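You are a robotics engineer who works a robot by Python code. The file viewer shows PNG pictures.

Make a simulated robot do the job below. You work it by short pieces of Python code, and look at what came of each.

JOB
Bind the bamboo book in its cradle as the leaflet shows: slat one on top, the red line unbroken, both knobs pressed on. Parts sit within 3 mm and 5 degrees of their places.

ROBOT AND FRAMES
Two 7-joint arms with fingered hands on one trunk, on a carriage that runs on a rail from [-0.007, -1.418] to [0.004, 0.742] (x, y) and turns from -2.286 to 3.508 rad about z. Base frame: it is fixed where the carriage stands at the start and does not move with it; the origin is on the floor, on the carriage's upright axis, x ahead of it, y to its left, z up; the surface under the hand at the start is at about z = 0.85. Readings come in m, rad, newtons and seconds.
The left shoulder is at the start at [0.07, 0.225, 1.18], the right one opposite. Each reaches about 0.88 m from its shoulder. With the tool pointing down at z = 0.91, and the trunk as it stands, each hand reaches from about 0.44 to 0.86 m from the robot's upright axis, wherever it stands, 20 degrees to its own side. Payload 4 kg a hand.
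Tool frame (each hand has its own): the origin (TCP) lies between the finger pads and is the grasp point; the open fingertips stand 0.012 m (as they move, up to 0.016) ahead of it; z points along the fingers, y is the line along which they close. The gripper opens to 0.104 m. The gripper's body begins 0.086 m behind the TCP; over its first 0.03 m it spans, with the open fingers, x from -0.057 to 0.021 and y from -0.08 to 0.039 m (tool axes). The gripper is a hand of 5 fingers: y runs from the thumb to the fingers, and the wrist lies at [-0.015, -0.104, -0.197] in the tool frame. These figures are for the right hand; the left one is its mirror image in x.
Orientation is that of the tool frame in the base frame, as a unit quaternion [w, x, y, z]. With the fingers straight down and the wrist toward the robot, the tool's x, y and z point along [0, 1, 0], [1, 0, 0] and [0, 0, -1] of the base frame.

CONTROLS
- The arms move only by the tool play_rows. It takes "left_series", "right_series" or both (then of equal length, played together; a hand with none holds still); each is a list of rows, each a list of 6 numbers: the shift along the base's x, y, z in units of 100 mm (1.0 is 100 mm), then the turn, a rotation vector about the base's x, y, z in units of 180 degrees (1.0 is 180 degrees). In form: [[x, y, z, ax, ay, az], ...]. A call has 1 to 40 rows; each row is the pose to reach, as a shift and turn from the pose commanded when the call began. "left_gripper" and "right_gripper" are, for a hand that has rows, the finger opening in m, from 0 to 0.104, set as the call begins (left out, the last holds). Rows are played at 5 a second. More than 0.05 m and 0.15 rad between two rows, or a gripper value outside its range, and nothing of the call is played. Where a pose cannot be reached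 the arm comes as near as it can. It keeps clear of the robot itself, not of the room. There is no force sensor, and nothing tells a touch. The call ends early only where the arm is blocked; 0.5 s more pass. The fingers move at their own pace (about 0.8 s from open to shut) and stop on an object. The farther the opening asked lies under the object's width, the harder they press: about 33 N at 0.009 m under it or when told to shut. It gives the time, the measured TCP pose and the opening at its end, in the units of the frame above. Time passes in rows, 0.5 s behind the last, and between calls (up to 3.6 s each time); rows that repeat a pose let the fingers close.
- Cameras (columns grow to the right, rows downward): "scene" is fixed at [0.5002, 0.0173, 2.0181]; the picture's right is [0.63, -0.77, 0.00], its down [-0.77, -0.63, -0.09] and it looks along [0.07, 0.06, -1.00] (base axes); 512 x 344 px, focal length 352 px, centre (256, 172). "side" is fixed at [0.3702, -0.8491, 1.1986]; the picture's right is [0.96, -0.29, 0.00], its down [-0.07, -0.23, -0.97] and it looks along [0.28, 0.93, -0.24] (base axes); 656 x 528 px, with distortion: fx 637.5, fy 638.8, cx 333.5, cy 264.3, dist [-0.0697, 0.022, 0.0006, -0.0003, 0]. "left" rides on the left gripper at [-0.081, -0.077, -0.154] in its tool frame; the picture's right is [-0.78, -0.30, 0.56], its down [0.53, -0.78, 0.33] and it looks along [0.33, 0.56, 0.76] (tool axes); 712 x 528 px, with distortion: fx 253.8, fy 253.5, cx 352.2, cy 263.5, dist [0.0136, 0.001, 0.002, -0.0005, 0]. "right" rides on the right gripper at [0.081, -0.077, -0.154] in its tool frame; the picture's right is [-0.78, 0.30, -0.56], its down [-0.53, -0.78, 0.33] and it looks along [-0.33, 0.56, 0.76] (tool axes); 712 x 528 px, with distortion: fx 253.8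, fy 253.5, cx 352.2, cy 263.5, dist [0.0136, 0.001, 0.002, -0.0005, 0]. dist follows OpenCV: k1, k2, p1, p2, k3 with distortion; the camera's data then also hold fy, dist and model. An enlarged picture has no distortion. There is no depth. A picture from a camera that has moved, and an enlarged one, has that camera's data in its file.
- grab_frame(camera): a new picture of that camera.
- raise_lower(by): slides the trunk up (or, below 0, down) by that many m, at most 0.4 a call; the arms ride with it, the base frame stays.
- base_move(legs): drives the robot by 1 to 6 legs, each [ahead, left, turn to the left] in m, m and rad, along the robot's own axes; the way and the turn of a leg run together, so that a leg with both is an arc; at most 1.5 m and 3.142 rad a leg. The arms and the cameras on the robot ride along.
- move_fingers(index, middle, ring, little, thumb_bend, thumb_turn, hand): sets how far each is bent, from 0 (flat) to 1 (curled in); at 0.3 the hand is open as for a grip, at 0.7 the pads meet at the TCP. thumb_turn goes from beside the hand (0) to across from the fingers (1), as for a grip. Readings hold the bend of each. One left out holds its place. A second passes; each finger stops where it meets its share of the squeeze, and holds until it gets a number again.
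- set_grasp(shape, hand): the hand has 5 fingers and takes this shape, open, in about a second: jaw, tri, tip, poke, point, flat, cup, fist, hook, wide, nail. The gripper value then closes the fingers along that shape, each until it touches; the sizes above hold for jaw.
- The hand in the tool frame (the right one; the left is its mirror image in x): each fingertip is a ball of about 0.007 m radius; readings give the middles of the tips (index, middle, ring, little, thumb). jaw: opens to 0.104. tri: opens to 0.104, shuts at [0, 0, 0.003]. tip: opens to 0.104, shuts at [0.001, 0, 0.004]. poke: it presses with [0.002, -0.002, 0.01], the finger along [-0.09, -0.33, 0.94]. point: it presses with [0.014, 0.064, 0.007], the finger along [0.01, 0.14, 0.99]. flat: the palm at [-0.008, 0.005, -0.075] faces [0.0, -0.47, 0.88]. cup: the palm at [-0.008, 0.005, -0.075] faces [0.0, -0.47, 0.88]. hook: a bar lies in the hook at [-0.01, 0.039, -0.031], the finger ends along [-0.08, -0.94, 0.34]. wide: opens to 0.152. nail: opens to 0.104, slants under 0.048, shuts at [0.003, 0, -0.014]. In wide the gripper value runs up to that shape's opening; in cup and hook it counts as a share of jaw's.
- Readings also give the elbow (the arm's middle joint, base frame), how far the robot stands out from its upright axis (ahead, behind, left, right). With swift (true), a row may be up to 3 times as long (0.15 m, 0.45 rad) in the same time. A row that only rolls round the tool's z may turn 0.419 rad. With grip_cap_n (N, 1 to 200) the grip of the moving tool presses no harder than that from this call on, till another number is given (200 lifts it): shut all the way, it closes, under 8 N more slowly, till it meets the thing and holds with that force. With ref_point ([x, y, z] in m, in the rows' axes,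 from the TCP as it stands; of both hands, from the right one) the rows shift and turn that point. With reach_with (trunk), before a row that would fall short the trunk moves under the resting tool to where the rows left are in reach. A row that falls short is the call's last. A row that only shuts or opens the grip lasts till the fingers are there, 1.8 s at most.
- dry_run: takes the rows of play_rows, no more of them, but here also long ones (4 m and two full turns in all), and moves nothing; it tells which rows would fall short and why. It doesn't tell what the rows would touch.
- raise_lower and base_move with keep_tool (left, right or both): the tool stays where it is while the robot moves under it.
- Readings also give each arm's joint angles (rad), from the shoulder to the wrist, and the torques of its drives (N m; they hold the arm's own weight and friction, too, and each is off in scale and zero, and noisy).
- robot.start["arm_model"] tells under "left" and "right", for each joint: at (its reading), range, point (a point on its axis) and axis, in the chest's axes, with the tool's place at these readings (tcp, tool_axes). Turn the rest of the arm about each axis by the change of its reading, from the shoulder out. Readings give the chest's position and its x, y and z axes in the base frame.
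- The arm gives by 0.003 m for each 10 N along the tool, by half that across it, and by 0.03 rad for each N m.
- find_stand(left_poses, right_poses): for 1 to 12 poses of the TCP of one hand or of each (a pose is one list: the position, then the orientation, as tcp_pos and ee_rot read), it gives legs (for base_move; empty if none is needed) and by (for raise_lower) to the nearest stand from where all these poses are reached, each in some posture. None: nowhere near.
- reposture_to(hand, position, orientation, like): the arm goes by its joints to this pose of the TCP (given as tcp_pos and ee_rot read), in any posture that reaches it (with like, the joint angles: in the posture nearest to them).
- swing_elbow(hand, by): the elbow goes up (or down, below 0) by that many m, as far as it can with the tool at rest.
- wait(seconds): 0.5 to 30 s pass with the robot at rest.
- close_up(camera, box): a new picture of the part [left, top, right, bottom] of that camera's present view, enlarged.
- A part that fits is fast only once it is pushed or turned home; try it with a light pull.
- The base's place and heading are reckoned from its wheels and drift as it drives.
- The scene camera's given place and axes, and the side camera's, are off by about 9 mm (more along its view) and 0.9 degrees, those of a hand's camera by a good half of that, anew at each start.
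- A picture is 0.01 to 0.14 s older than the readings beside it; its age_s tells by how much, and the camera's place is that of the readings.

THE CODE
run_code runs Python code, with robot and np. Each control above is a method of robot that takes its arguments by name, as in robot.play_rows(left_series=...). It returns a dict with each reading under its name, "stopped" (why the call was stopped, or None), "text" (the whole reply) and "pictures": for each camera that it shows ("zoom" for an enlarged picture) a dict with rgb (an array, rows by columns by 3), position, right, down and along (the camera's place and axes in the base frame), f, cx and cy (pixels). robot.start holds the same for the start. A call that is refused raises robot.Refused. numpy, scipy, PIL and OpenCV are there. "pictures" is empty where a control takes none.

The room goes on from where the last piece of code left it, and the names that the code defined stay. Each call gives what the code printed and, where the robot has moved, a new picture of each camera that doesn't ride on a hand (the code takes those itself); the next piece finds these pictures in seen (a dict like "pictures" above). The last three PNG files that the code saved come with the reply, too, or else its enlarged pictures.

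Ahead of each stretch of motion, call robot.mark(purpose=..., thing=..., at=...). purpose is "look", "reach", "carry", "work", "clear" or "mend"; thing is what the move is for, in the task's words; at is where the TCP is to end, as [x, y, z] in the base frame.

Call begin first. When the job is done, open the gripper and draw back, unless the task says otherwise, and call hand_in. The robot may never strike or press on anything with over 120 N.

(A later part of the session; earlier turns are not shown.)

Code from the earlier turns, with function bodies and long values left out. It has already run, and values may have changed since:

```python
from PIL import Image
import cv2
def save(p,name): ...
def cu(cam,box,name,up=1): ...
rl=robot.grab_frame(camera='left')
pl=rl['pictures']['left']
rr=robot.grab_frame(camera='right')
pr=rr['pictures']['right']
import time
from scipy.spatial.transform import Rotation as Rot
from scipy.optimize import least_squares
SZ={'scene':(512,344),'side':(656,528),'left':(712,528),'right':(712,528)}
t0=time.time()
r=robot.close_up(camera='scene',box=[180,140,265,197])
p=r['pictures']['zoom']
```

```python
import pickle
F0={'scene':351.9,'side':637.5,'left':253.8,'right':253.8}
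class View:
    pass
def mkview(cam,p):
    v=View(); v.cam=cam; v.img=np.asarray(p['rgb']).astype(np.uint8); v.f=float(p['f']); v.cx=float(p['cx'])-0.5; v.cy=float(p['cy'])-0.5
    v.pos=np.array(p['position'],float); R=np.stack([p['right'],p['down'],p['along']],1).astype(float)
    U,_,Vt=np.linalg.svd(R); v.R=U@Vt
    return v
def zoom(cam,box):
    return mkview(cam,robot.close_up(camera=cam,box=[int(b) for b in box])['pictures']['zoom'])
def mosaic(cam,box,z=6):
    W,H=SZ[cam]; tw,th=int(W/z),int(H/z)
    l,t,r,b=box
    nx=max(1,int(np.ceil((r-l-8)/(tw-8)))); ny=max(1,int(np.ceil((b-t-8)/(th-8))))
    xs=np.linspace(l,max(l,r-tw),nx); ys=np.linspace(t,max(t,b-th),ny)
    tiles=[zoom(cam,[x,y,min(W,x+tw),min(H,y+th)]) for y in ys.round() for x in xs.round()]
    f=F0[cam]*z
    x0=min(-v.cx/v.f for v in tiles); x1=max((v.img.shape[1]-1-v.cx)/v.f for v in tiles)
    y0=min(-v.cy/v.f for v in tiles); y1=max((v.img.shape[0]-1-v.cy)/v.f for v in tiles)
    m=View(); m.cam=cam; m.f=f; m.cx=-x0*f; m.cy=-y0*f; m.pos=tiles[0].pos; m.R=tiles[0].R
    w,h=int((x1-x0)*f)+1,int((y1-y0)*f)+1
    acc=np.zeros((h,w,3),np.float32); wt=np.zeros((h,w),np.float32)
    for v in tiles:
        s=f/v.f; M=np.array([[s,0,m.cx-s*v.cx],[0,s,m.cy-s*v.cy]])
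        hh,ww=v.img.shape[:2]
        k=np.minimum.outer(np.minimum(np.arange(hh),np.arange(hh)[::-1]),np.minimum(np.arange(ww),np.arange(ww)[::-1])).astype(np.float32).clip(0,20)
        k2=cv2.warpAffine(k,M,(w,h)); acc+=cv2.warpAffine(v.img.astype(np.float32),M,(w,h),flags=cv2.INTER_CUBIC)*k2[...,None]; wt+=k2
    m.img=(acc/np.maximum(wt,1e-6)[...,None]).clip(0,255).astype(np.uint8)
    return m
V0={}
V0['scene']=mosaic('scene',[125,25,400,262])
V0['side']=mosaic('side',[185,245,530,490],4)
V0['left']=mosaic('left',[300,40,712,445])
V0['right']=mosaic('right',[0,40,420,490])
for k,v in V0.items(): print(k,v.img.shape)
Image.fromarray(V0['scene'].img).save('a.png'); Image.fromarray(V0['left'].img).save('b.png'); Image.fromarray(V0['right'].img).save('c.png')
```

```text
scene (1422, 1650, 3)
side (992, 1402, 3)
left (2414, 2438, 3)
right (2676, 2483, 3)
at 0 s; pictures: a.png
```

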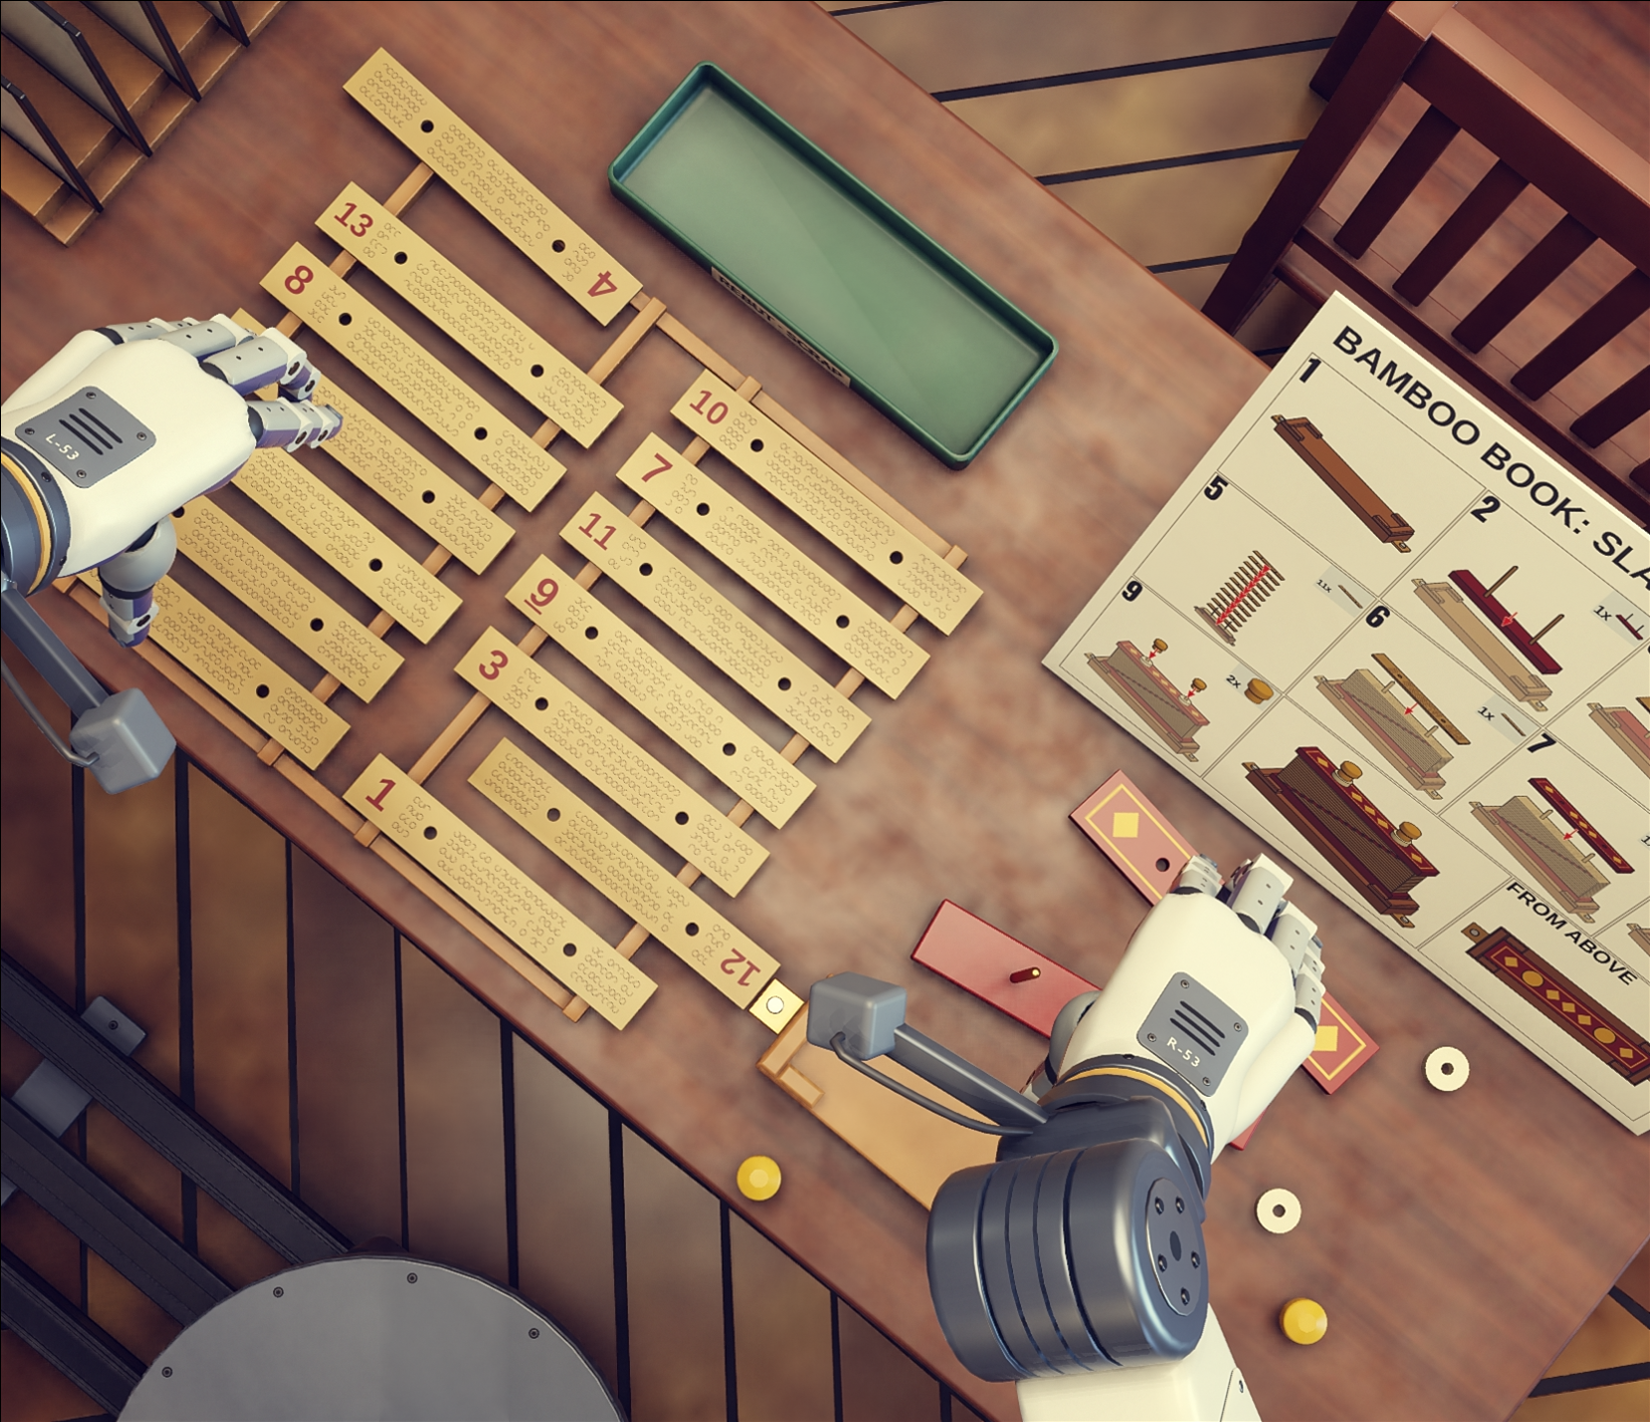

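```python
CAL={c:np.zeros(6) for c in F0}   # rotvec, shift in camera axes
def pose(v,cal=None):
    c=(CAL if cal is None else cal)[v.cam]
    return v.pos+v.R@c[3:], v.R@Rot.from_rotvec(c[:3]).as_matrix()
def proj(v,P,cal=None):
    o,R=pose(v,cal); q=(np.atleast_2d(P)-o)@R
    uv=np.stack([v.cx+v.f*q[:,0]/q[:,2],v.cy+v.f*q[:,1]/q[:,2]],1)
    return uv[0] if np.ndim(P)==1 else uv
def ray(v,uv,cal=None):
    o,R=pose(v,cal); d=R@np.array([(uv[0]-v.cx)/v.f,(uv[1]-v.cy)/v.f,1]); return o,d/np.linalg.norm(d)
def onz(v,uv,z,cal=None):
    o,d=ray(v,uv,cal); return o+d*(z-o[2])/d[2]
def tri(obs,cal=None):
    A=np.zeros((3,3)); b=np.zeros(3)
    for v,uv in obs:
        o,d=ray(v,uv,cal); M=np.eye(3)-np.outer(d,d); A+=M; b+=M@o
    return np.linalg.solve(A,b)
def blobs(v,amin=40,amax=1500):
    g=v.img[...,1].astype(np.float32); g=cv2.GaussianBlur(g,(0,0),0.8)
    bg=cv2.morphologyEx(g,cv2.MORPH_CLOSE,cv2.getStructuringElement(cv2.MORPH_ELLIPSE,(55,55)))
    m=((g<0.66*bg)&(bg>120)).astype(np.uint8)
    m=cv2.morphologyEx(m,cv2.MORPH_OPEN,np.ones((3,3)))
    cs,_=cv2.findContours(m,cv2.RETR_EXTERNAL,cv2.CHAIN_APPROX_NONE); out=[]
    for c in cs:
        a=cv2.contourArea(c)
        if a<amin or a>amax or len(c)<6: continue
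        e=cv2.fitEllipse(c); ae=np.pi*e[1][0]*e[1][1]/4
        if abs(ae/a-1)<0.06 and a/cv2.contourArea(cv2.convexHull(c))>0.9:
            M=cv2.moments(c); out.append((M['m10']/M['m00'],M['m01']/M['m00'],e[1][0]+1,e[1][1]+1))
    return np.array(out)
B={k:blobs(v) for k,v in V0.items()}
def show(v,name,pts=(),box=None,s=None,labels=None,grid=0):
    im=v.img.copy(); l,t=0,0
    if box is not None:
        l,t,r,b=[int(x) for x in box]; l=max(l,0); t=max(t,0); im=im[t:b,l:r]
    if s is None: s=min(1300/im.shape[1],1200/im.shape[0])
    im=cv2.resize(im,None,fx=s,fy=s,interpolation=cv2.INTER_AREA if s<1 else cv2.INTER_CUBIC)
    if grid:
        for x in range((l//grid+1)*grid,l+int(im.shape[1]/s),grid):
            X=int((x-l+.5)*s); cv2.line(im,(X,0),(X,12),(0,255,255),1); cv2.putText(im,str(x),(X+2,24),0,0.45,(0,255,255),1)
            for y in range((t//grid+1)*grid,t+int(im.shape[0]/s),grid): cv2.circle(im,(X,int((y-t+.5)*s)),1,(0,255,255),-1)
        for y in range((t//grid+1)*grid,t+int(im.shape[0]/s),grid):
            Y=int((y-t+.5)*s); cv2.line(im,(0,Y),(12,Y),(0,255,255),1); cv2.putText(im,str(y),(14,Y+4),0,0.45,(0,255,255),1)
    for i,q in enumerate(pts):
        X,Y=int(round((q[0]-l+.5)*s-.5)),int(round((q[1]-t+.5)*s-.5))
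        cv2.drawMarker(im,(X,Y),(0,255,0),cv2.MARKER_CROSS,9,1)
        if labels is not None: cv2.putText(im,str(labels[i]),(X+6,Y-6),0,0.5,(0,60,255),2)
    if name: Image.fromarray(im).save(name)
    return im
for k,n in (('left','a.png'),('right','b.png'),('side','c.png')): show(V0[k],n,B[k],labels=range(len(B[k])))
for i,b in enumerate(B['scene']): print(i,b,onz(V0['scene'],b,0.863))
```

```text
0 [ 277.7605 1291.6642   10.0015   10.7547] [0.2327 0.1528 0.863 ]
1 [ 411.6399 1277.6399   10.356    10.517 ] [0.2842 0.1017 0.863 ]
2 [1278.5743 1210.4257   12.2277   12.5925] [ 0.609  -0.2388  0.863 ]
3 [1446.7443 1068.4369   12.4393   12.6674] [ 0.7273 -0.2625  0.863 ]
4 [569.241  949.2245  13.3945  13.6223] [0.4746 0.1494 0.863 ]
5 [691.6719 928.7383  13.6729  14.0797] [0.5257 0.1046 0.863 ]
6 [1249.14    922.486     9.5434   29.028 ] [ 0.7218 -0.1298  0.863 ]
7 [1162.3122  864.2544   16.1278   16.4048] [ 0.7168 -0.073   0.863 ]
8 [429.9682 832.1729  13.2308  13.7282] [0.4757 0.25   0.863 ]
9 [1408.2586  830.8325   17.3431   24.5198] [ 0.817  -0.1664  0.863 ]
10 [681.4802 817.7368  13.4543  14.0603] [0.5694 0.1479 0.863 ]
11 [553.1983 814.095   13.226   13.7563] [0.5263 0.2039 0.863 ]
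12 [1349.0833  770.4167   17.8452   24.6617] [ 0.8228 -0.1205  0.863 ]
13 [728.8382 748.8089  13.1859  13.6307] [0.6156 0.152  0.863 ]
14 [541.0728 703.3081  13.2444  13.5778] [0.5694 0.2486 0.863 ]
15 [262.2149 690.6667  13.4516  14.3868] [0.4772 0.3726 0.863 ]
16 [1257.9032  690.9149   23.8108   27.0875] [ 0.8259 -0.0542  0.863 ]
17 [784.     683.5344  13.3975  13.6544] [0.6631 0.1515 0.863 ]
18 [591.0697 632.2413  13.1901  13.6334] [0.6176 0.2527 0.863 ]
19 [316.3657 624.112   13.2774  13.9901] [0.5246 0.3736 0.863 ]
20 [842.3455 621.0513  13.309   13.9598] [0.7108 0.1487 0.863 ]
21 [645.4965 568.9344  13.1922  13.6916] [0.6643 0.252  0.863 ]
22 [375.2188 564.4261  12.7816  13.6275] [0.571  0.3701 0.863 ]
23 [895.9303 557.0697  13.418   13.6344] [0.7577 0.1484 0.863 ]
24 [178.4007 512.236    9.9269  14.2331] [0.5242 0.4742 0.863 ]
25 [702.5593 508.855   13.1106  13.7547] [0.7107 0.2491 0.863 ]
26 [427.9479 496.5583  13.314   13.7581] [0.6191 0.3722 0.863 ]
27 [1543.8525  493.4677   23.752    28.8955] [ 1.0146 -0.1088  0.863 ]
28 [1519.8966  474.6975   23.8356   28.8442] [ 1.0146 -0.092   0.863 ]
29 [756.6524 445.      13.1256  13.4564] [0.7579 0.2488 0.863 ]
30 [480.2369 433.1645  13.1015  13.5123] [0.6653 0.3729 0.863 ]
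31 [333.9327 431.7912   5.831   14.6278] [0.6141 0.4368 0.863 ]
32 [1465.3189  432.0067   24.2635   28.3985] [ 1.0146 -0.0535  0.863 ]
33 [716.8136 412.64    16.4312  24.0742] [0.7581 0.2779 0.863 ]
34 [1441.3188  413.2282   24.3223   28.1541] [ 1.0147 -0.0365  0.863 ]
35 [536.8727 370.2217  13.1176  13.4101] [0.7131 0.3715 0.863 ]
36 [293.9023 367.995    6.8508  16.267 ] [0.6278 0.4779 0.863 ]
37 [344.8057 318.7418  13.0621  13.5546] [0.6675 0.4741 0.863 ]
38 [400.2881 257.54    12.431   13.4997] [0.7143 0.4728 0.863 ]
39 [558.0199 245.634   13.1431  13.5292] [0.7759 0.4084 0.863 ]
40 [426.9153 125.9915  13.1671  13.5059] [0.7826 0.5107 0.863 ]
at 0 s; pictures: a.png, b.png, c.png
```

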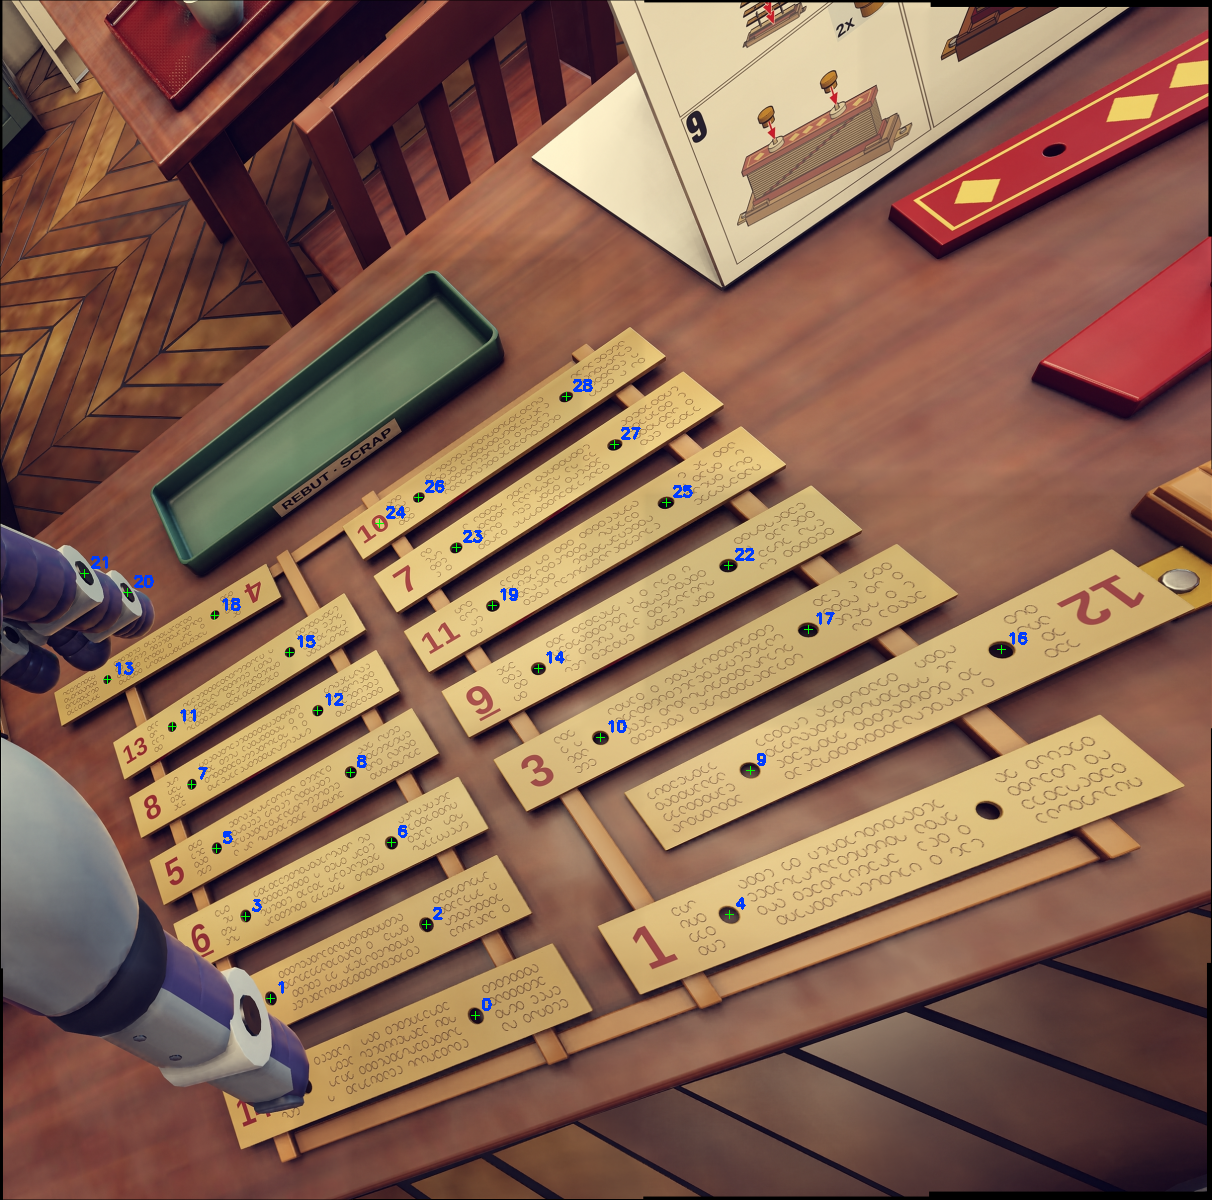

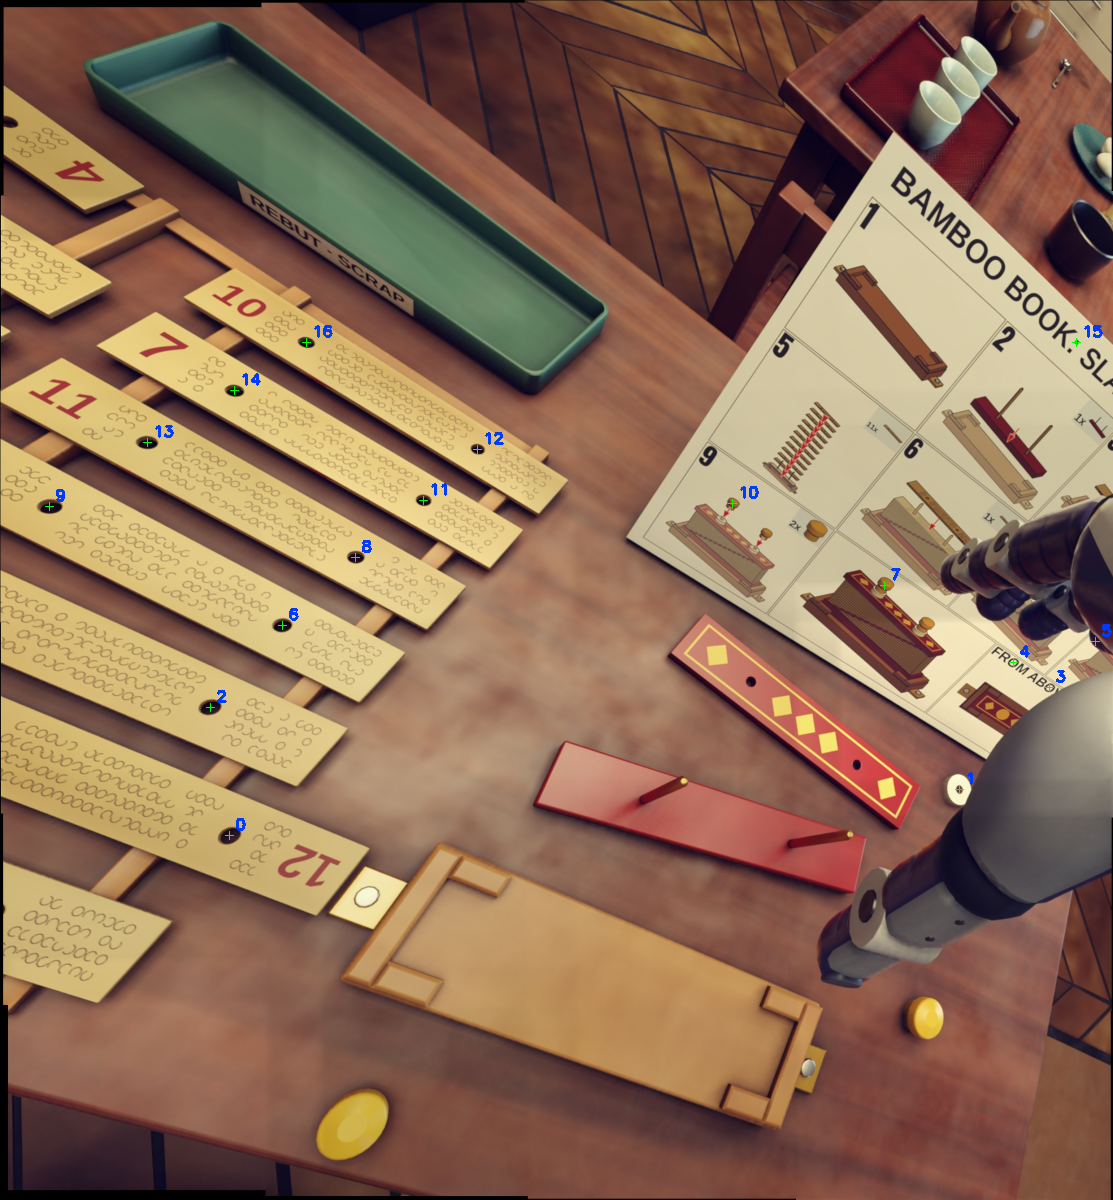

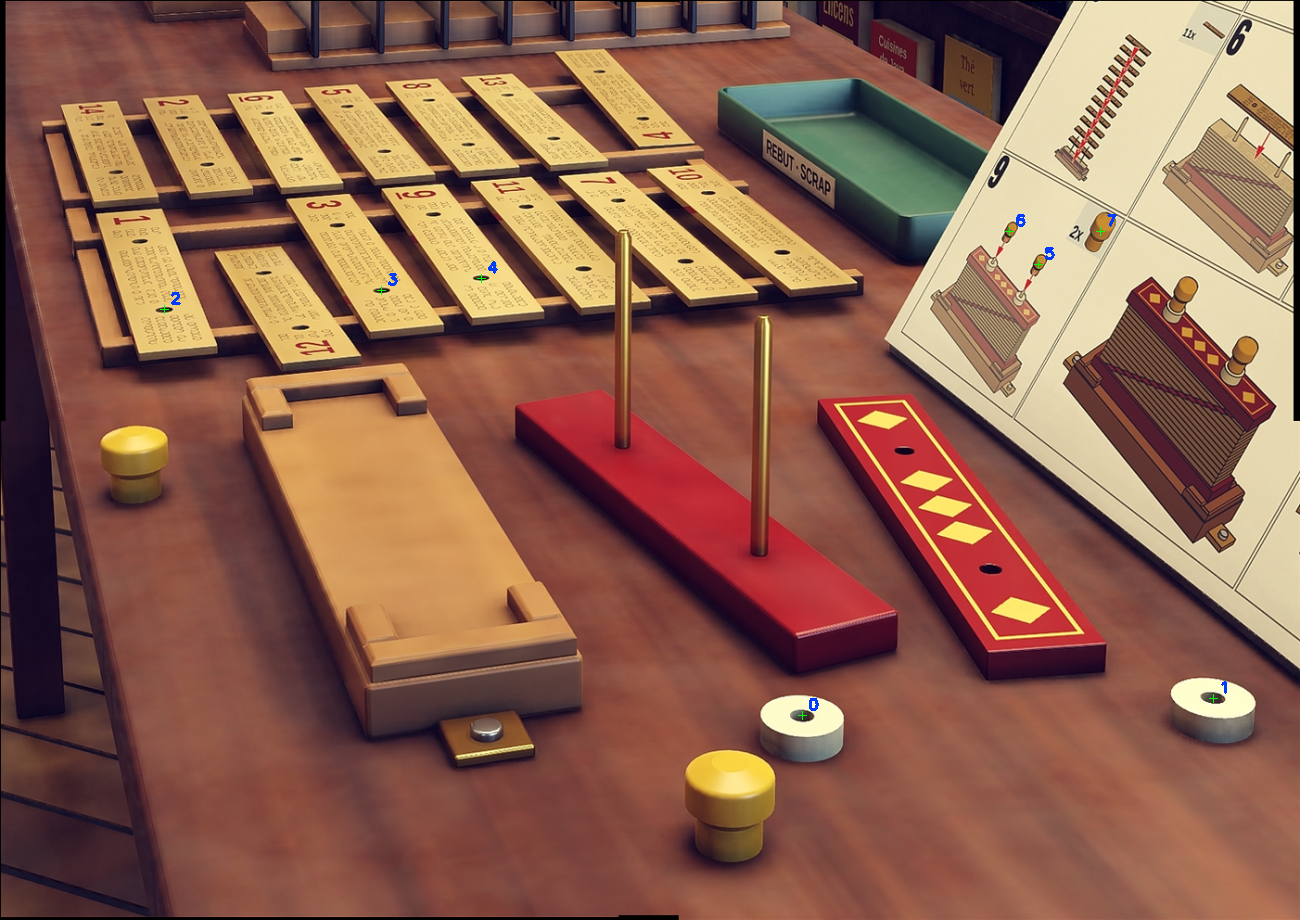

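```python
def spot(v,uv,rad=14,ch=1):
    # centre of the dark spot near uv (sub-pixel, half-level contour)
    x,y=int(round(uv[0])),int(round(uv[1])); R=int(rad)
    g=v.img[max(0,y-R):y+R+1,max(0,x-R):x+R+1,ch].astype(np.float32)
    g=cv2.resize(g,None,fx=4,fy=4,interpolation=cv2.INTER_CUBIC); g=cv2.GaussianBlur(g,(0,0),2)
    bg=np.percentile(g,75); c=g.shape[0]//2; k=max(6,R*4//2)
    lo=g[c-k:c+k,c-k:c+k].min()
    m=(g<lo+0.6*(bg-lo)).astype(np.uint8)
    n,lab,st,cen=cv2.connectedComponentsWithStats(m)
    sub=g[c-k:c+k,c-k:c+k]; iy,ix=np.unravel_index(sub.argmin(),sub.shape); L=lab[iy+c-k,ix+c-k]
    mm=(lab==L).astype(np.uint8); cs,_=cv2.findContours(mm,cv2.RETR_EXTERNAL,cv2.CHAIN_APPROX_NONE)
    M=cv2.moments(max(cs,key=cv2.contourArea))
    return np.array([max(0,x-R)+(M['m10']/M['m00']+.5)/4-.5,max(0,y-R)+(M['m01']/M['m00']+.5)/4-.5])
OBS=[]  # (name, view, uv)
sc={'1a':8,'1b':4,'12a':11,'12b':5,'3a':14,'3b':10,'9a':18,'9b':13,'11a':21,'11b':17,'7a':25,'7b':20,'10a':29,'10b':23,'14b':15,'2b':19,'6b':22,'5b':26,'8a':37,'8b':30,'13a':38,'13b':35,'4a':40,'4b':39,'w1':2,'w2':3,'ca':7}
lf={'14b':0,'2a':1,'2b':2,'6a':3,'6b':6,'5a':5,'5b':8,'8a':7,'8b':12,'13a':11,'13b':15,'4a':13,'4b':18,'1a':4,'12a':9,'12b':16,'3a':10,'3b':17,'9a':14,'9b':22,'11a':19,'11b':25,'7a':23,'7b':27,'10a':26,'10b':28}
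rt={'12b':0,'3b':2,'9a':9,'9b':6,'11a':13,'11b':8,'7a':14,'7b':11,'10a':16,'10b':12,'w2':1}
for cam,d,rad in (('scene',sc,13),('left',lf,32),('right',rt,36)):
    for n,i in d.items(): OBS.append((n,V0[cam],spot(V0[cam],B[cam][i],rad if n[0]!='w' else 15,0 if n[0]=='c' else 1)))
sl=1200/2414; sr=1200/2676; ss=1300/1402
OBS.append(('1b',V0['left'],spot(V0['left'],np.array([988,810])/sl,40)))
OBS.append(('ca',V0['left'],spot(V0['left'],np.array([1054,150])/sl,34,0)))
OBS.append(('ca',V0['right'],spot(V0['right'],np.array([751,681])/sr,22,0)))
OBS.append(('cb',V0['right'],spot(V0['right'],np.array([857,765])/sr,20,0)))
sd={'14a':(97,125),'14b':(115,172),'2a':(181,118),'2b':(207,164),'6a':(266,113),'6b':(296,159),'5a':(346,106),'5b':(384,151),'8a':(429,100),'8b':(468,145),'13a':(509,95),'13b':(556,139),'4a':(600,71),'4b':(643,119),'1a':(139,241),'1b':(164,310),'12a':(264,273),'12b':(301,327),'3a':(337,225),'3b':(381,290),'9a':(433,214),'9b':(481,278),'11a':(526,206),'11b':(584,269),'7a':(618,200),'7b':(685,261),'10a':(708,193),'10b':(782,252),'ca':(904,451),'cb':(990,569),'w1':(802,715),'w2':(1213,698)}
for n,q in sd.items(): OBS.append((n,V0['side'],spot(V0['side'],np.array(q)/ss,12 if n[0] not in 'wc' else 19,0 if n[0]=='c' else 1)))
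def BA(OBS,extra=None,verbose=True,fixed={}):
    names=sorted({o[0] for o in OBS if sum(1 for q in OBS if q[0]==o[0])>1 and o[0] not in fixed})
    P0=np.array([tri([(v,uv) for n,v,uv in OBS if n==m]) for m in names]); idx={n:i for i,n in enumerate(names)}
    cams=list(F0)
    def unpack(x): return {c:x[6*i:6*i+6] for i,c in enumerate(cams)}, x[24:].reshape(-1,3)
    def res(x,sep=False):
        cal,P=unpack(x); r=[]
        for n,v,uv in OBS:
            if n in idx: r.append((proj(v,P[idx[n]],cal)-uv)/(0.4 if v.cam in('scene','side') else 0.8))
            elif n in fixed: r.append((proj(v,fixed[n][0],cal)-uv)/fixed[n][1])
        r=np.concatenate(r)
        if sep: return r
        pr=[]
        for c in cams:
            k=1 if c in('scene','side') else 0.55
            pr+=list(cal[c][:3]/(0.009*k))+list(cal[c][3:]/(np.array([0.005,0.005,0.008])*k))
        if extra: pr+=list(extra(cal,{n:P[i] for n,i in idx.items()}))
        return np.concatenate([r,pr])
    s=least_squares(res,np.concatenate([np.concatenate([CAL[c] for c in cams]),P0.ravel()]),loss='soft_l1',f_scale=2.5,x_scale=0.001)
    cal,P=unpack(s.x)
    if verbose:
        r=res(s.x,True).reshape(-1,2); used=[o for o in OBS if o[0] in idx or o[0] in fixed]
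        print('rms',np.sqrt((r**2).mean()))
        for o,e in zip(used,r):
            if np.abs(e).max()>2.5: print('  big',o[0],o[1].cam,e)
        for c in cams: print(c,np.degrees(cal[c][:3]),cal[c][3:]*1000)
    return cal,{n:P[i] for n,i in idx.items()}
flat=[f'{n}{e}' for n in (1,2,3,5,6,7,8,9,10,11,13,14) for e in 'ab']
def extra(cal,P):
    z=np.array([P[n][2] for n in flat if n in P]); return list((z-z.mean())/0.0002)
cal,P=BA(OBS,extra); CAL.update(cal)
for n in range(1,15):
    a,b=P.get(f'{n}a'),P.get(f'{n}b')
    print(n,a,b,None if a is None else np.linalg.norm(a-b).round(4))
for n in ('ca','cb','w1','w2'): print(n,P[n])
```

```text
rms 0.12185579685034463
scene [-0.4674  1.1239  0.1437] [5.4717 4.0753 3.6013]
side [ 0.1066 -0.1521  0.0496] [2.3679 1.6068 1.909 ]
left [0.283  0.2959 0.2498] [-0.3796  1.0417  5.1827]
right [ 0.3573  0.2269 -0.365 ] [ 0.6888 -0.2777 -9.1774]
1 [0.484  0.2191 0.8599] [0.4826 0.1192 0.8599] 0.0999
2 [0.5335 0.4414 0.8599] [0.5332 0.3414 0.8599] 0.1
3 [0.5774 0.2174 0.8599] [0.5771 0.1175 0.8599] 0.0999
4 [0.7897 0.4758 0.8606] [0.7841 0.3761 0.8568] 0.0999
5 [0.6275 0.4398 0.8599] [0.6272 0.3398 0.8599] 0.1
6 [0.5812 0.4377 0.8599] [0.5794 0.3377 0.8599] 0.1
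7 [0.7183 0.2177 0.8599] [0.7182 0.1177 0.8599] 0.0999
8 [0.6755 0.4402 0.8599] [0.6732 0.3403 0.8599] 0.1
9 [0.6254 0.2214 0.8599] [0.6232 0.1214 0.8599] 0.1
10 [0.7653 0.2172 0.8599] [0.7651 0.1173 0.8599] 0.0999
11 [0.6719 0.2207 0.8599] [0.6706 0.1207 0.8599] 0.1
12 [0.5345 0.174  0.854 ] [0.5333 0.0744 0.8621] 0.1
13 [0.7221 0.4388 0.8599] [0.7207 0.3389 0.8599] 0.1
14 None [0.4861 0.3404 0.8599] None
ca [ 0.7251 -0.1044  0.8558]
cb [ 0.7106 -0.2034  0.8558]
w1 [ 0.6164 -0.2718  0.8539]
w2 [ 0.7361 -0.2965  0.8539]
at 0 s; pictures: none, as the robot has not moved
```

```python
S=robot.start
def Rq(q): return Rot.from_quat([q[1],q[2],q[3],q[0]]).as_matrix()
def tips(st,h): return np.array(st[h+'_tcp_pos'])+np.array(st[h+'_fingertips'])@Rq(st[h+'_ee_rot']).T
def tipview(cam,st,h,which,z=6,v=None):
    T=tips(st,h); v0=V0[cam]
    if v is None:
        o,R=pose(v0); q=(T[which]-o)@R; c=robot.start['pictures'].get(cam) or (pl if cam=='left' else pr)
        u=c['cx']+F0[cam]*q[0]/q[2]; w=c['cy']+F0[cam]*q[1]/q[2]; W,H=SZ[cam]
        v=zoom(cam,[u-W/z/2,w-H/z/2,u+W/z/2,w+H/z/2])
    im=v.img.copy(); o,R=pose(v)
    for t in T:
        uv=proj(v,t); d=((t-o)@R)[2]
        cv2.circle(im,(int(uv[0]*16),int(uv[1]*16)),int(v.f*0.007/d*16),(0,255,0),1,cv2.LINE_AA,4)
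    return v,im
TV={}
ims=[]
for cam,h,w in (('side','right',4),('side','right',0),('side','left',0),('left','left',4),('left','left',0),('right','right',4),('right','right',0),('scene','left',4),('scene','left',0)):
    v,im=tipview(cam,S,h,w); TV[cam,h,w]=v; ims.append(cv2.resize(im,(650,int(650*im.shape[0]/im.shape[1]))))
def grid(ims,nc,name):
    h=max(i.shape[0] for i in ims); w=max(i.shape[1] for i in ims); nr=(len(ims)+nc-1)//nc
    G=np.zeros((h*nr,w*nc,3),np.uint8)
    for k,i in enumerate(ims): G[k//nc*h:k//nc*h+i.shape[0],k%nc*w:k%nc*w+i.shape[1]]=i
    Image.fromarray(G).save(name)
grid(ims[:3],2,'a.png'); grid(ims[3:7],2,'b.png'); grid(ims[7:],2,'c.png')
```

```text
at 0 s; pictures: a.png, b.png, c.png
```

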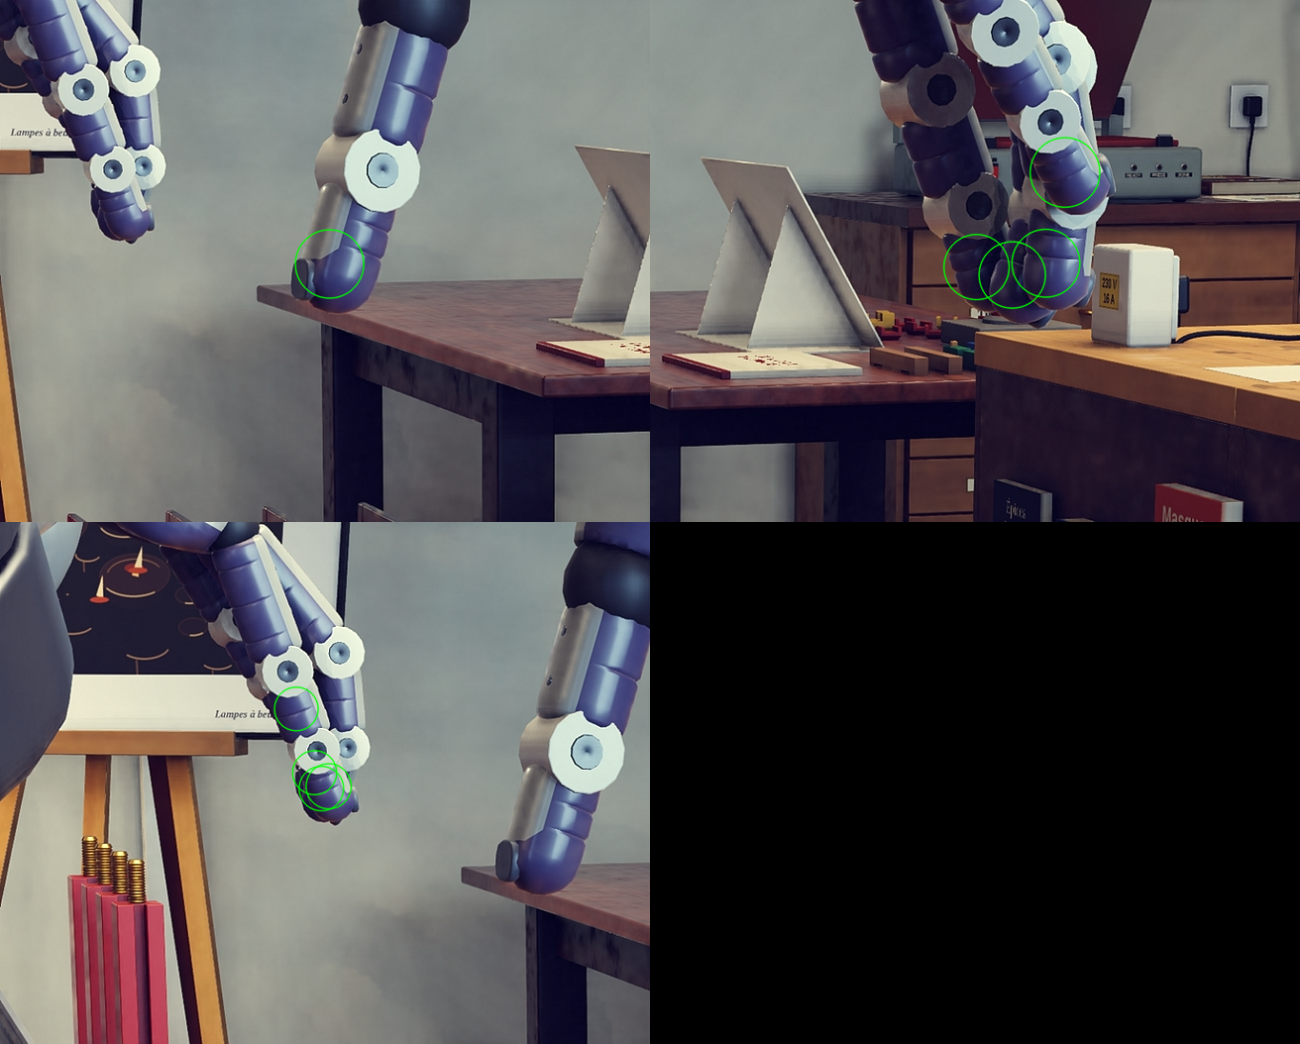

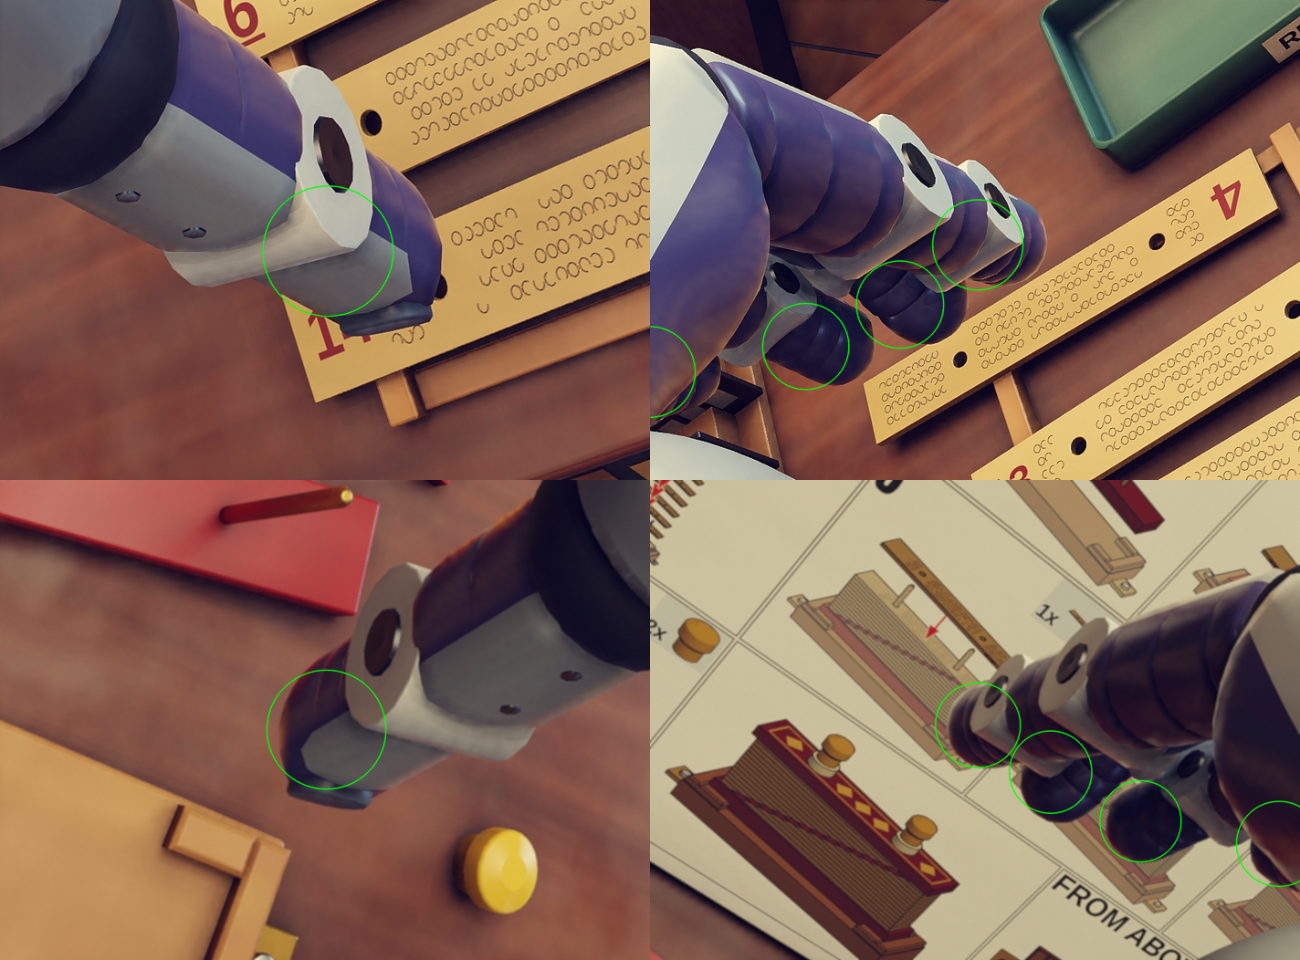

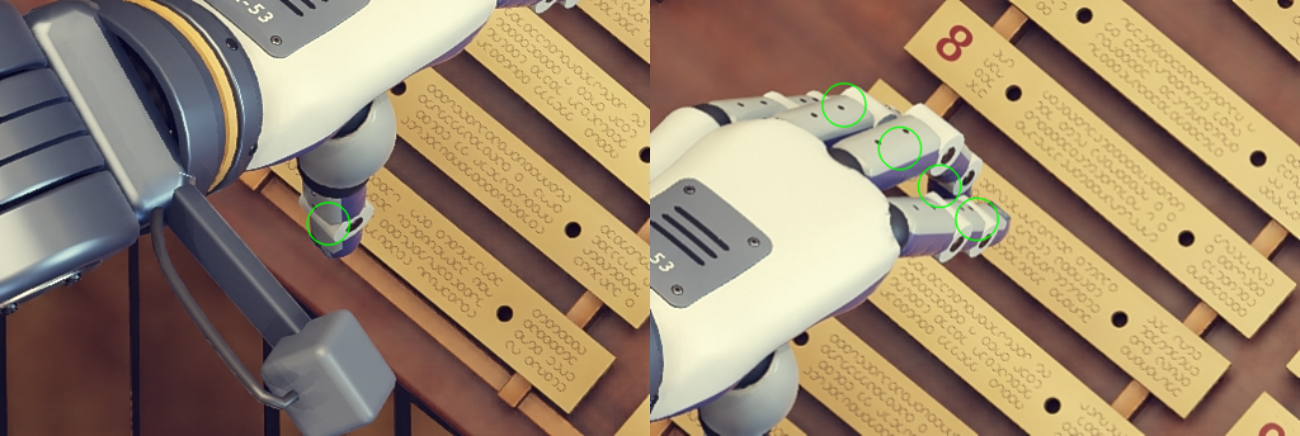

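```python
TL=np.array(S['left_fingertips']); TR=np.array(S['right_fingertips']); TM=(TR+TL*[-1,1,1])/2
def tipsm(st,h): return np.array(st[h+'_tcp_pos'])+(TM*([-1,1,1] if h=='left' else 1))@Rq(st[h+'_ee_rot']).T
FIX={}; 
def addtip(key,i,uv,off,sig):
    v=TV[key]; s=650/v.img.shape[1]; q=(np.array(uv)-off+.5)/s-.5
    n=f'tip{len(FIX)}'; FIX[n]=(tipsm(S,key[1])[i],sig); OBS.append((n,v,q))
addtip(('side','right',4),4,(344,275),(0,0),3)
addtip(('side','right',0),0,(986,281),(650,0),5)
addtip(('side','right',0),1,(1024,291),(650,0),4)
addtip(('side','right',0),2,(1057,280),(650,0),4)
addtip(('side','left',0),1,(332,801),(0,522),3)
addtip(('left','left',4),4,(374,263),(0,0),7)
addtip(('left','left',0),0,(1002,240),(650,0),4)
addtip(('left','left',0),1,(925,302),(650,0),4)
addtip(('left','left',0),2,(831,342),(650,0),4)
addtip(('right','right',4),4,(341,742),(0,480),7)
addtip(('right','right',0),0,(990,728),(650,480),4)
addtip(('right','right',0),1,(1061,781),(650,480),4)
addtip(('right','right',0),2,(1147,827),(650,480),4)
addtip(('scene','left',4),4,(339,236),(0,0),2.5)
addtip(('scene','left',0),0,(988,223),(650,0),2.5)
cal,P=BA(OBS,extra,fixed=FIX); CAL.update(cal)
for n,v,uv in OBS:
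    if n in FIX: print(n,v.cam,proj(v,FIX[n][0])-uv)
for n in range(1,15):
    a,b=P.get(f'{n}a'),P.get(f'{n}b')
    print(n,a,b,None if a is None else np.linalg.norm(a-b).round(4))
for n in ('ca','cb','w1','w2'): print(n,P[n])
ims=[]
for k,v in TV.items():
    _,im=tipview(k[0],S,k[1],k[2],v=v); ims.append(cv2.resize(im,(650,int(650*im.shape[0]/im.shape[1]))))
grid(ims[:3]+ims[7:8],2,'a.png'); grid(ims[3:7],2,'b.png')
```

```text
rms 0.45556683564888567
  big tip5 left [-0.6513 -3.5934]
scene [-0.4308  1.0499  0.2509] [3.581  2.9037 3.2914]
side [ 0.1315 -0.0422  0.0766] [-1.5539 -1.652   6.576 ]
left [0.2318 0.362  0.3947] [-4.6552  1.2676  4.3447]
right [ 0.3642  0.1962 -0.2293] [ -1.0278  -1.6693 -12.2502]
tip0 side [-4.0685  1.6066]
tip1 side [ 3.407  -0.6948]
tip2 side [ 0.8884 -0.3816]
tip3 side [ 3.3324 -2.8759]
tip4 side [-6.8167 -5.334 ]
tip5 left [ -4.5592 -25.1541]
tip6 left [0.8254 2.9865]
tip7 left [-0.2259 -4.5333]
tip8 left [-1.1629  3.3505]
tip9 right [  8.7914 -12.855 ]
tip10 right [-3.2586  6.0876]
tip11 right [-2.2963  2.9877]
tip12 right [0.0556 0.1158]
tip13 scene [-0.4918 -3.6338]
tip14 scene [-2.7054  2.429 ]
1 [0.4836 0.2226 0.8633] [0.482  0.1229 0.8633] 0.0998
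2 [0.5335 0.4446 0.8633] [0.533  0.3446 0.8633] 0.1
3 [0.5768 0.2207 0.8633] [0.5763 0.121  0.8632] 0.0998
4 [0.7891 0.4782 0.8641] [0.7833 0.3788 0.8602] 0.0997
5 [0.6272 0.4427 0.8633] [0.6267 0.3428 0.8633] 0.0999
6 [0.5811 0.4408 0.8633] [0.5791 0.3409 0.8633] 0.0999
7 [0.7173 0.2208 0.8633] [0.7171 0.121  0.8632] 0.0997
8 [0.6751 0.443  0.8633] [0.6726 0.3432 0.8633] 0.0998
9 [0.6247 0.2246 0.8633] [0.6223 0.1249 0.8632] 0.0998
10 [0.7643 0.2202 0.8633] [0.7638 0.1205 0.8632] 0.0997
11 [0.6711 0.2238 0.8633] [0.6696 0.1241 0.8632] 0.0998
12 [0.5339 0.1775 0.8573] [0.5326 0.0781 0.8654] 0.0998
13 [0.7216 0.4415 0.8633] [0.72   0.3417 0.8633] 0.0998
14 None [0.486  0.3438 0.8633] None
ca [ 0.7235 -0.1005  0.859 ]
cb [ 0.7089 -0.1991  0.8589]
w1 [ 0.6148 -0.2673  0.857 ]
w2 [ 0.7342 -0.2921  0.8569]
at 0 s; pictures: a.png, b.png
```

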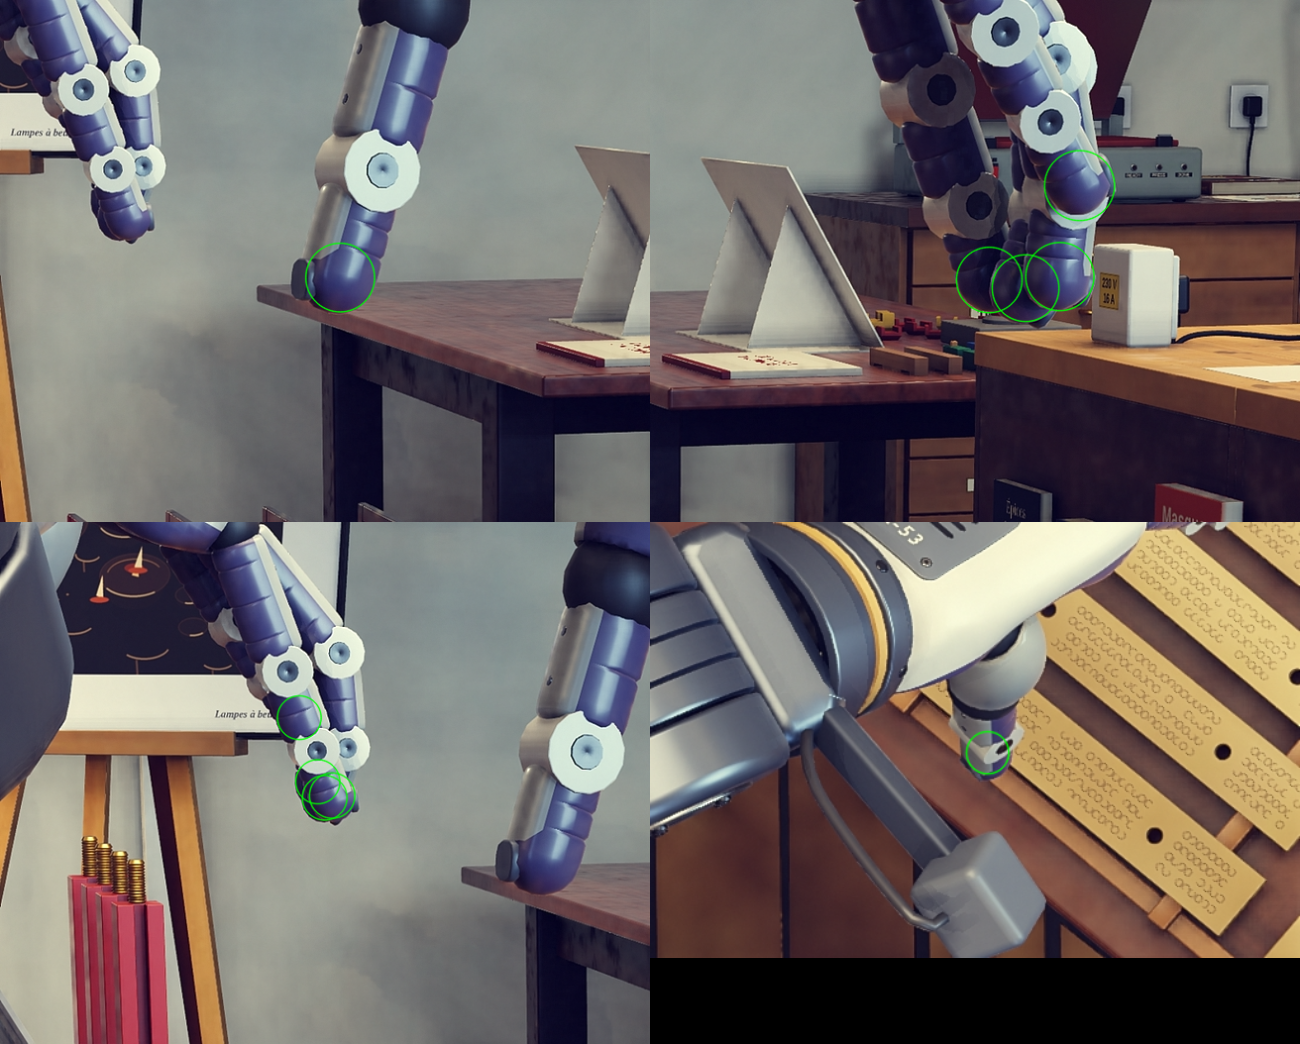

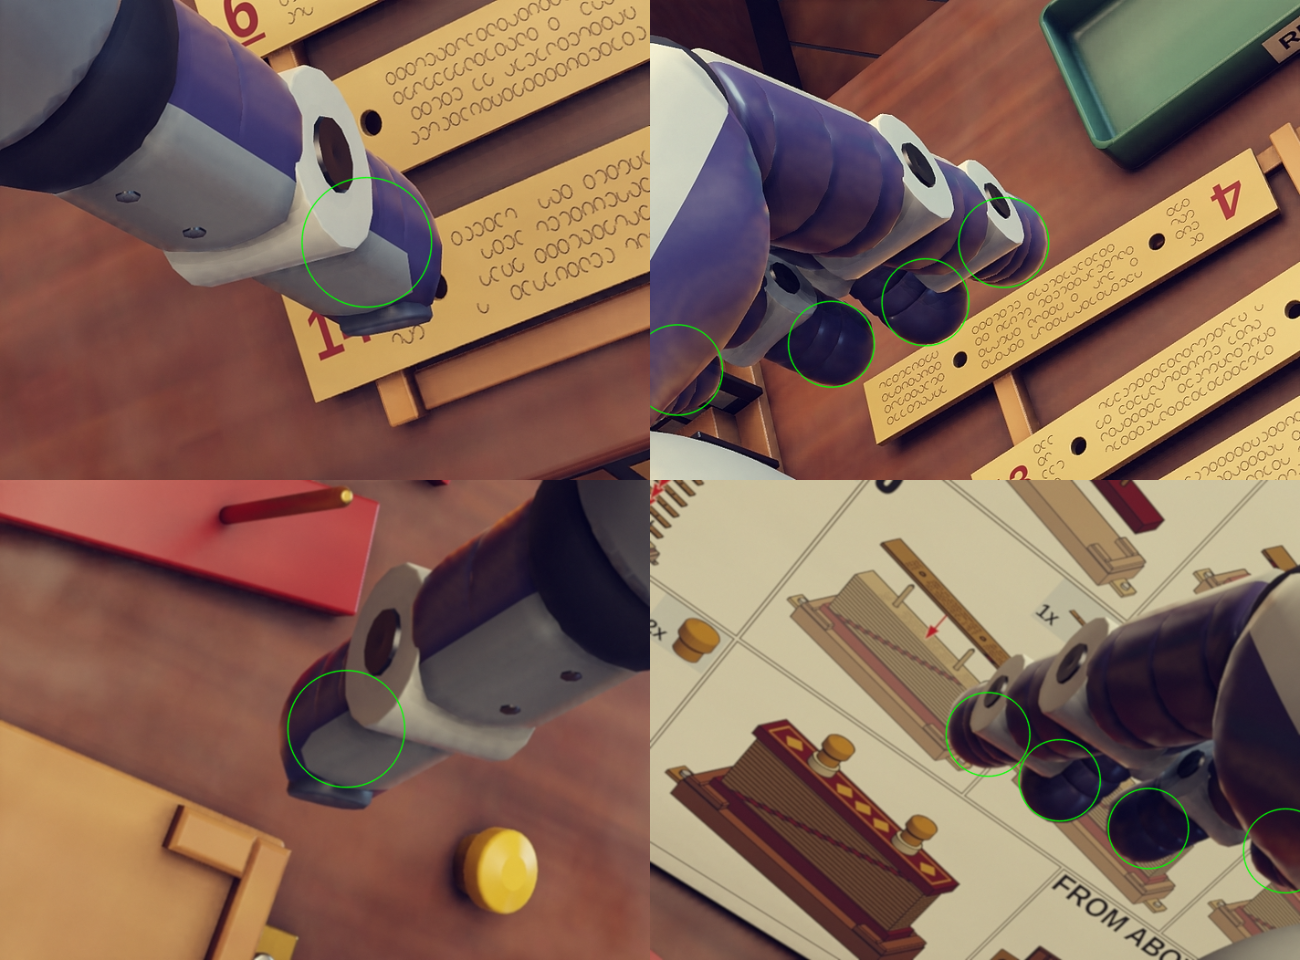

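```python
V0['side6']=mosaic('side',[200,298,530,490],6)
v=V0['side6']; print(v.img.shape)
show(v,'a.png',box=[220,220,900,1000],grid=50)
show(v,'b.png',box=[700,30,1420,840],grid=50)
show(V0['right'],'c.png',box=[700,1600,2000,2560],grid=50)
```

```text
(1168, 2012, 3)
at 0 s; pictures: a.png, b.png, c.png
```

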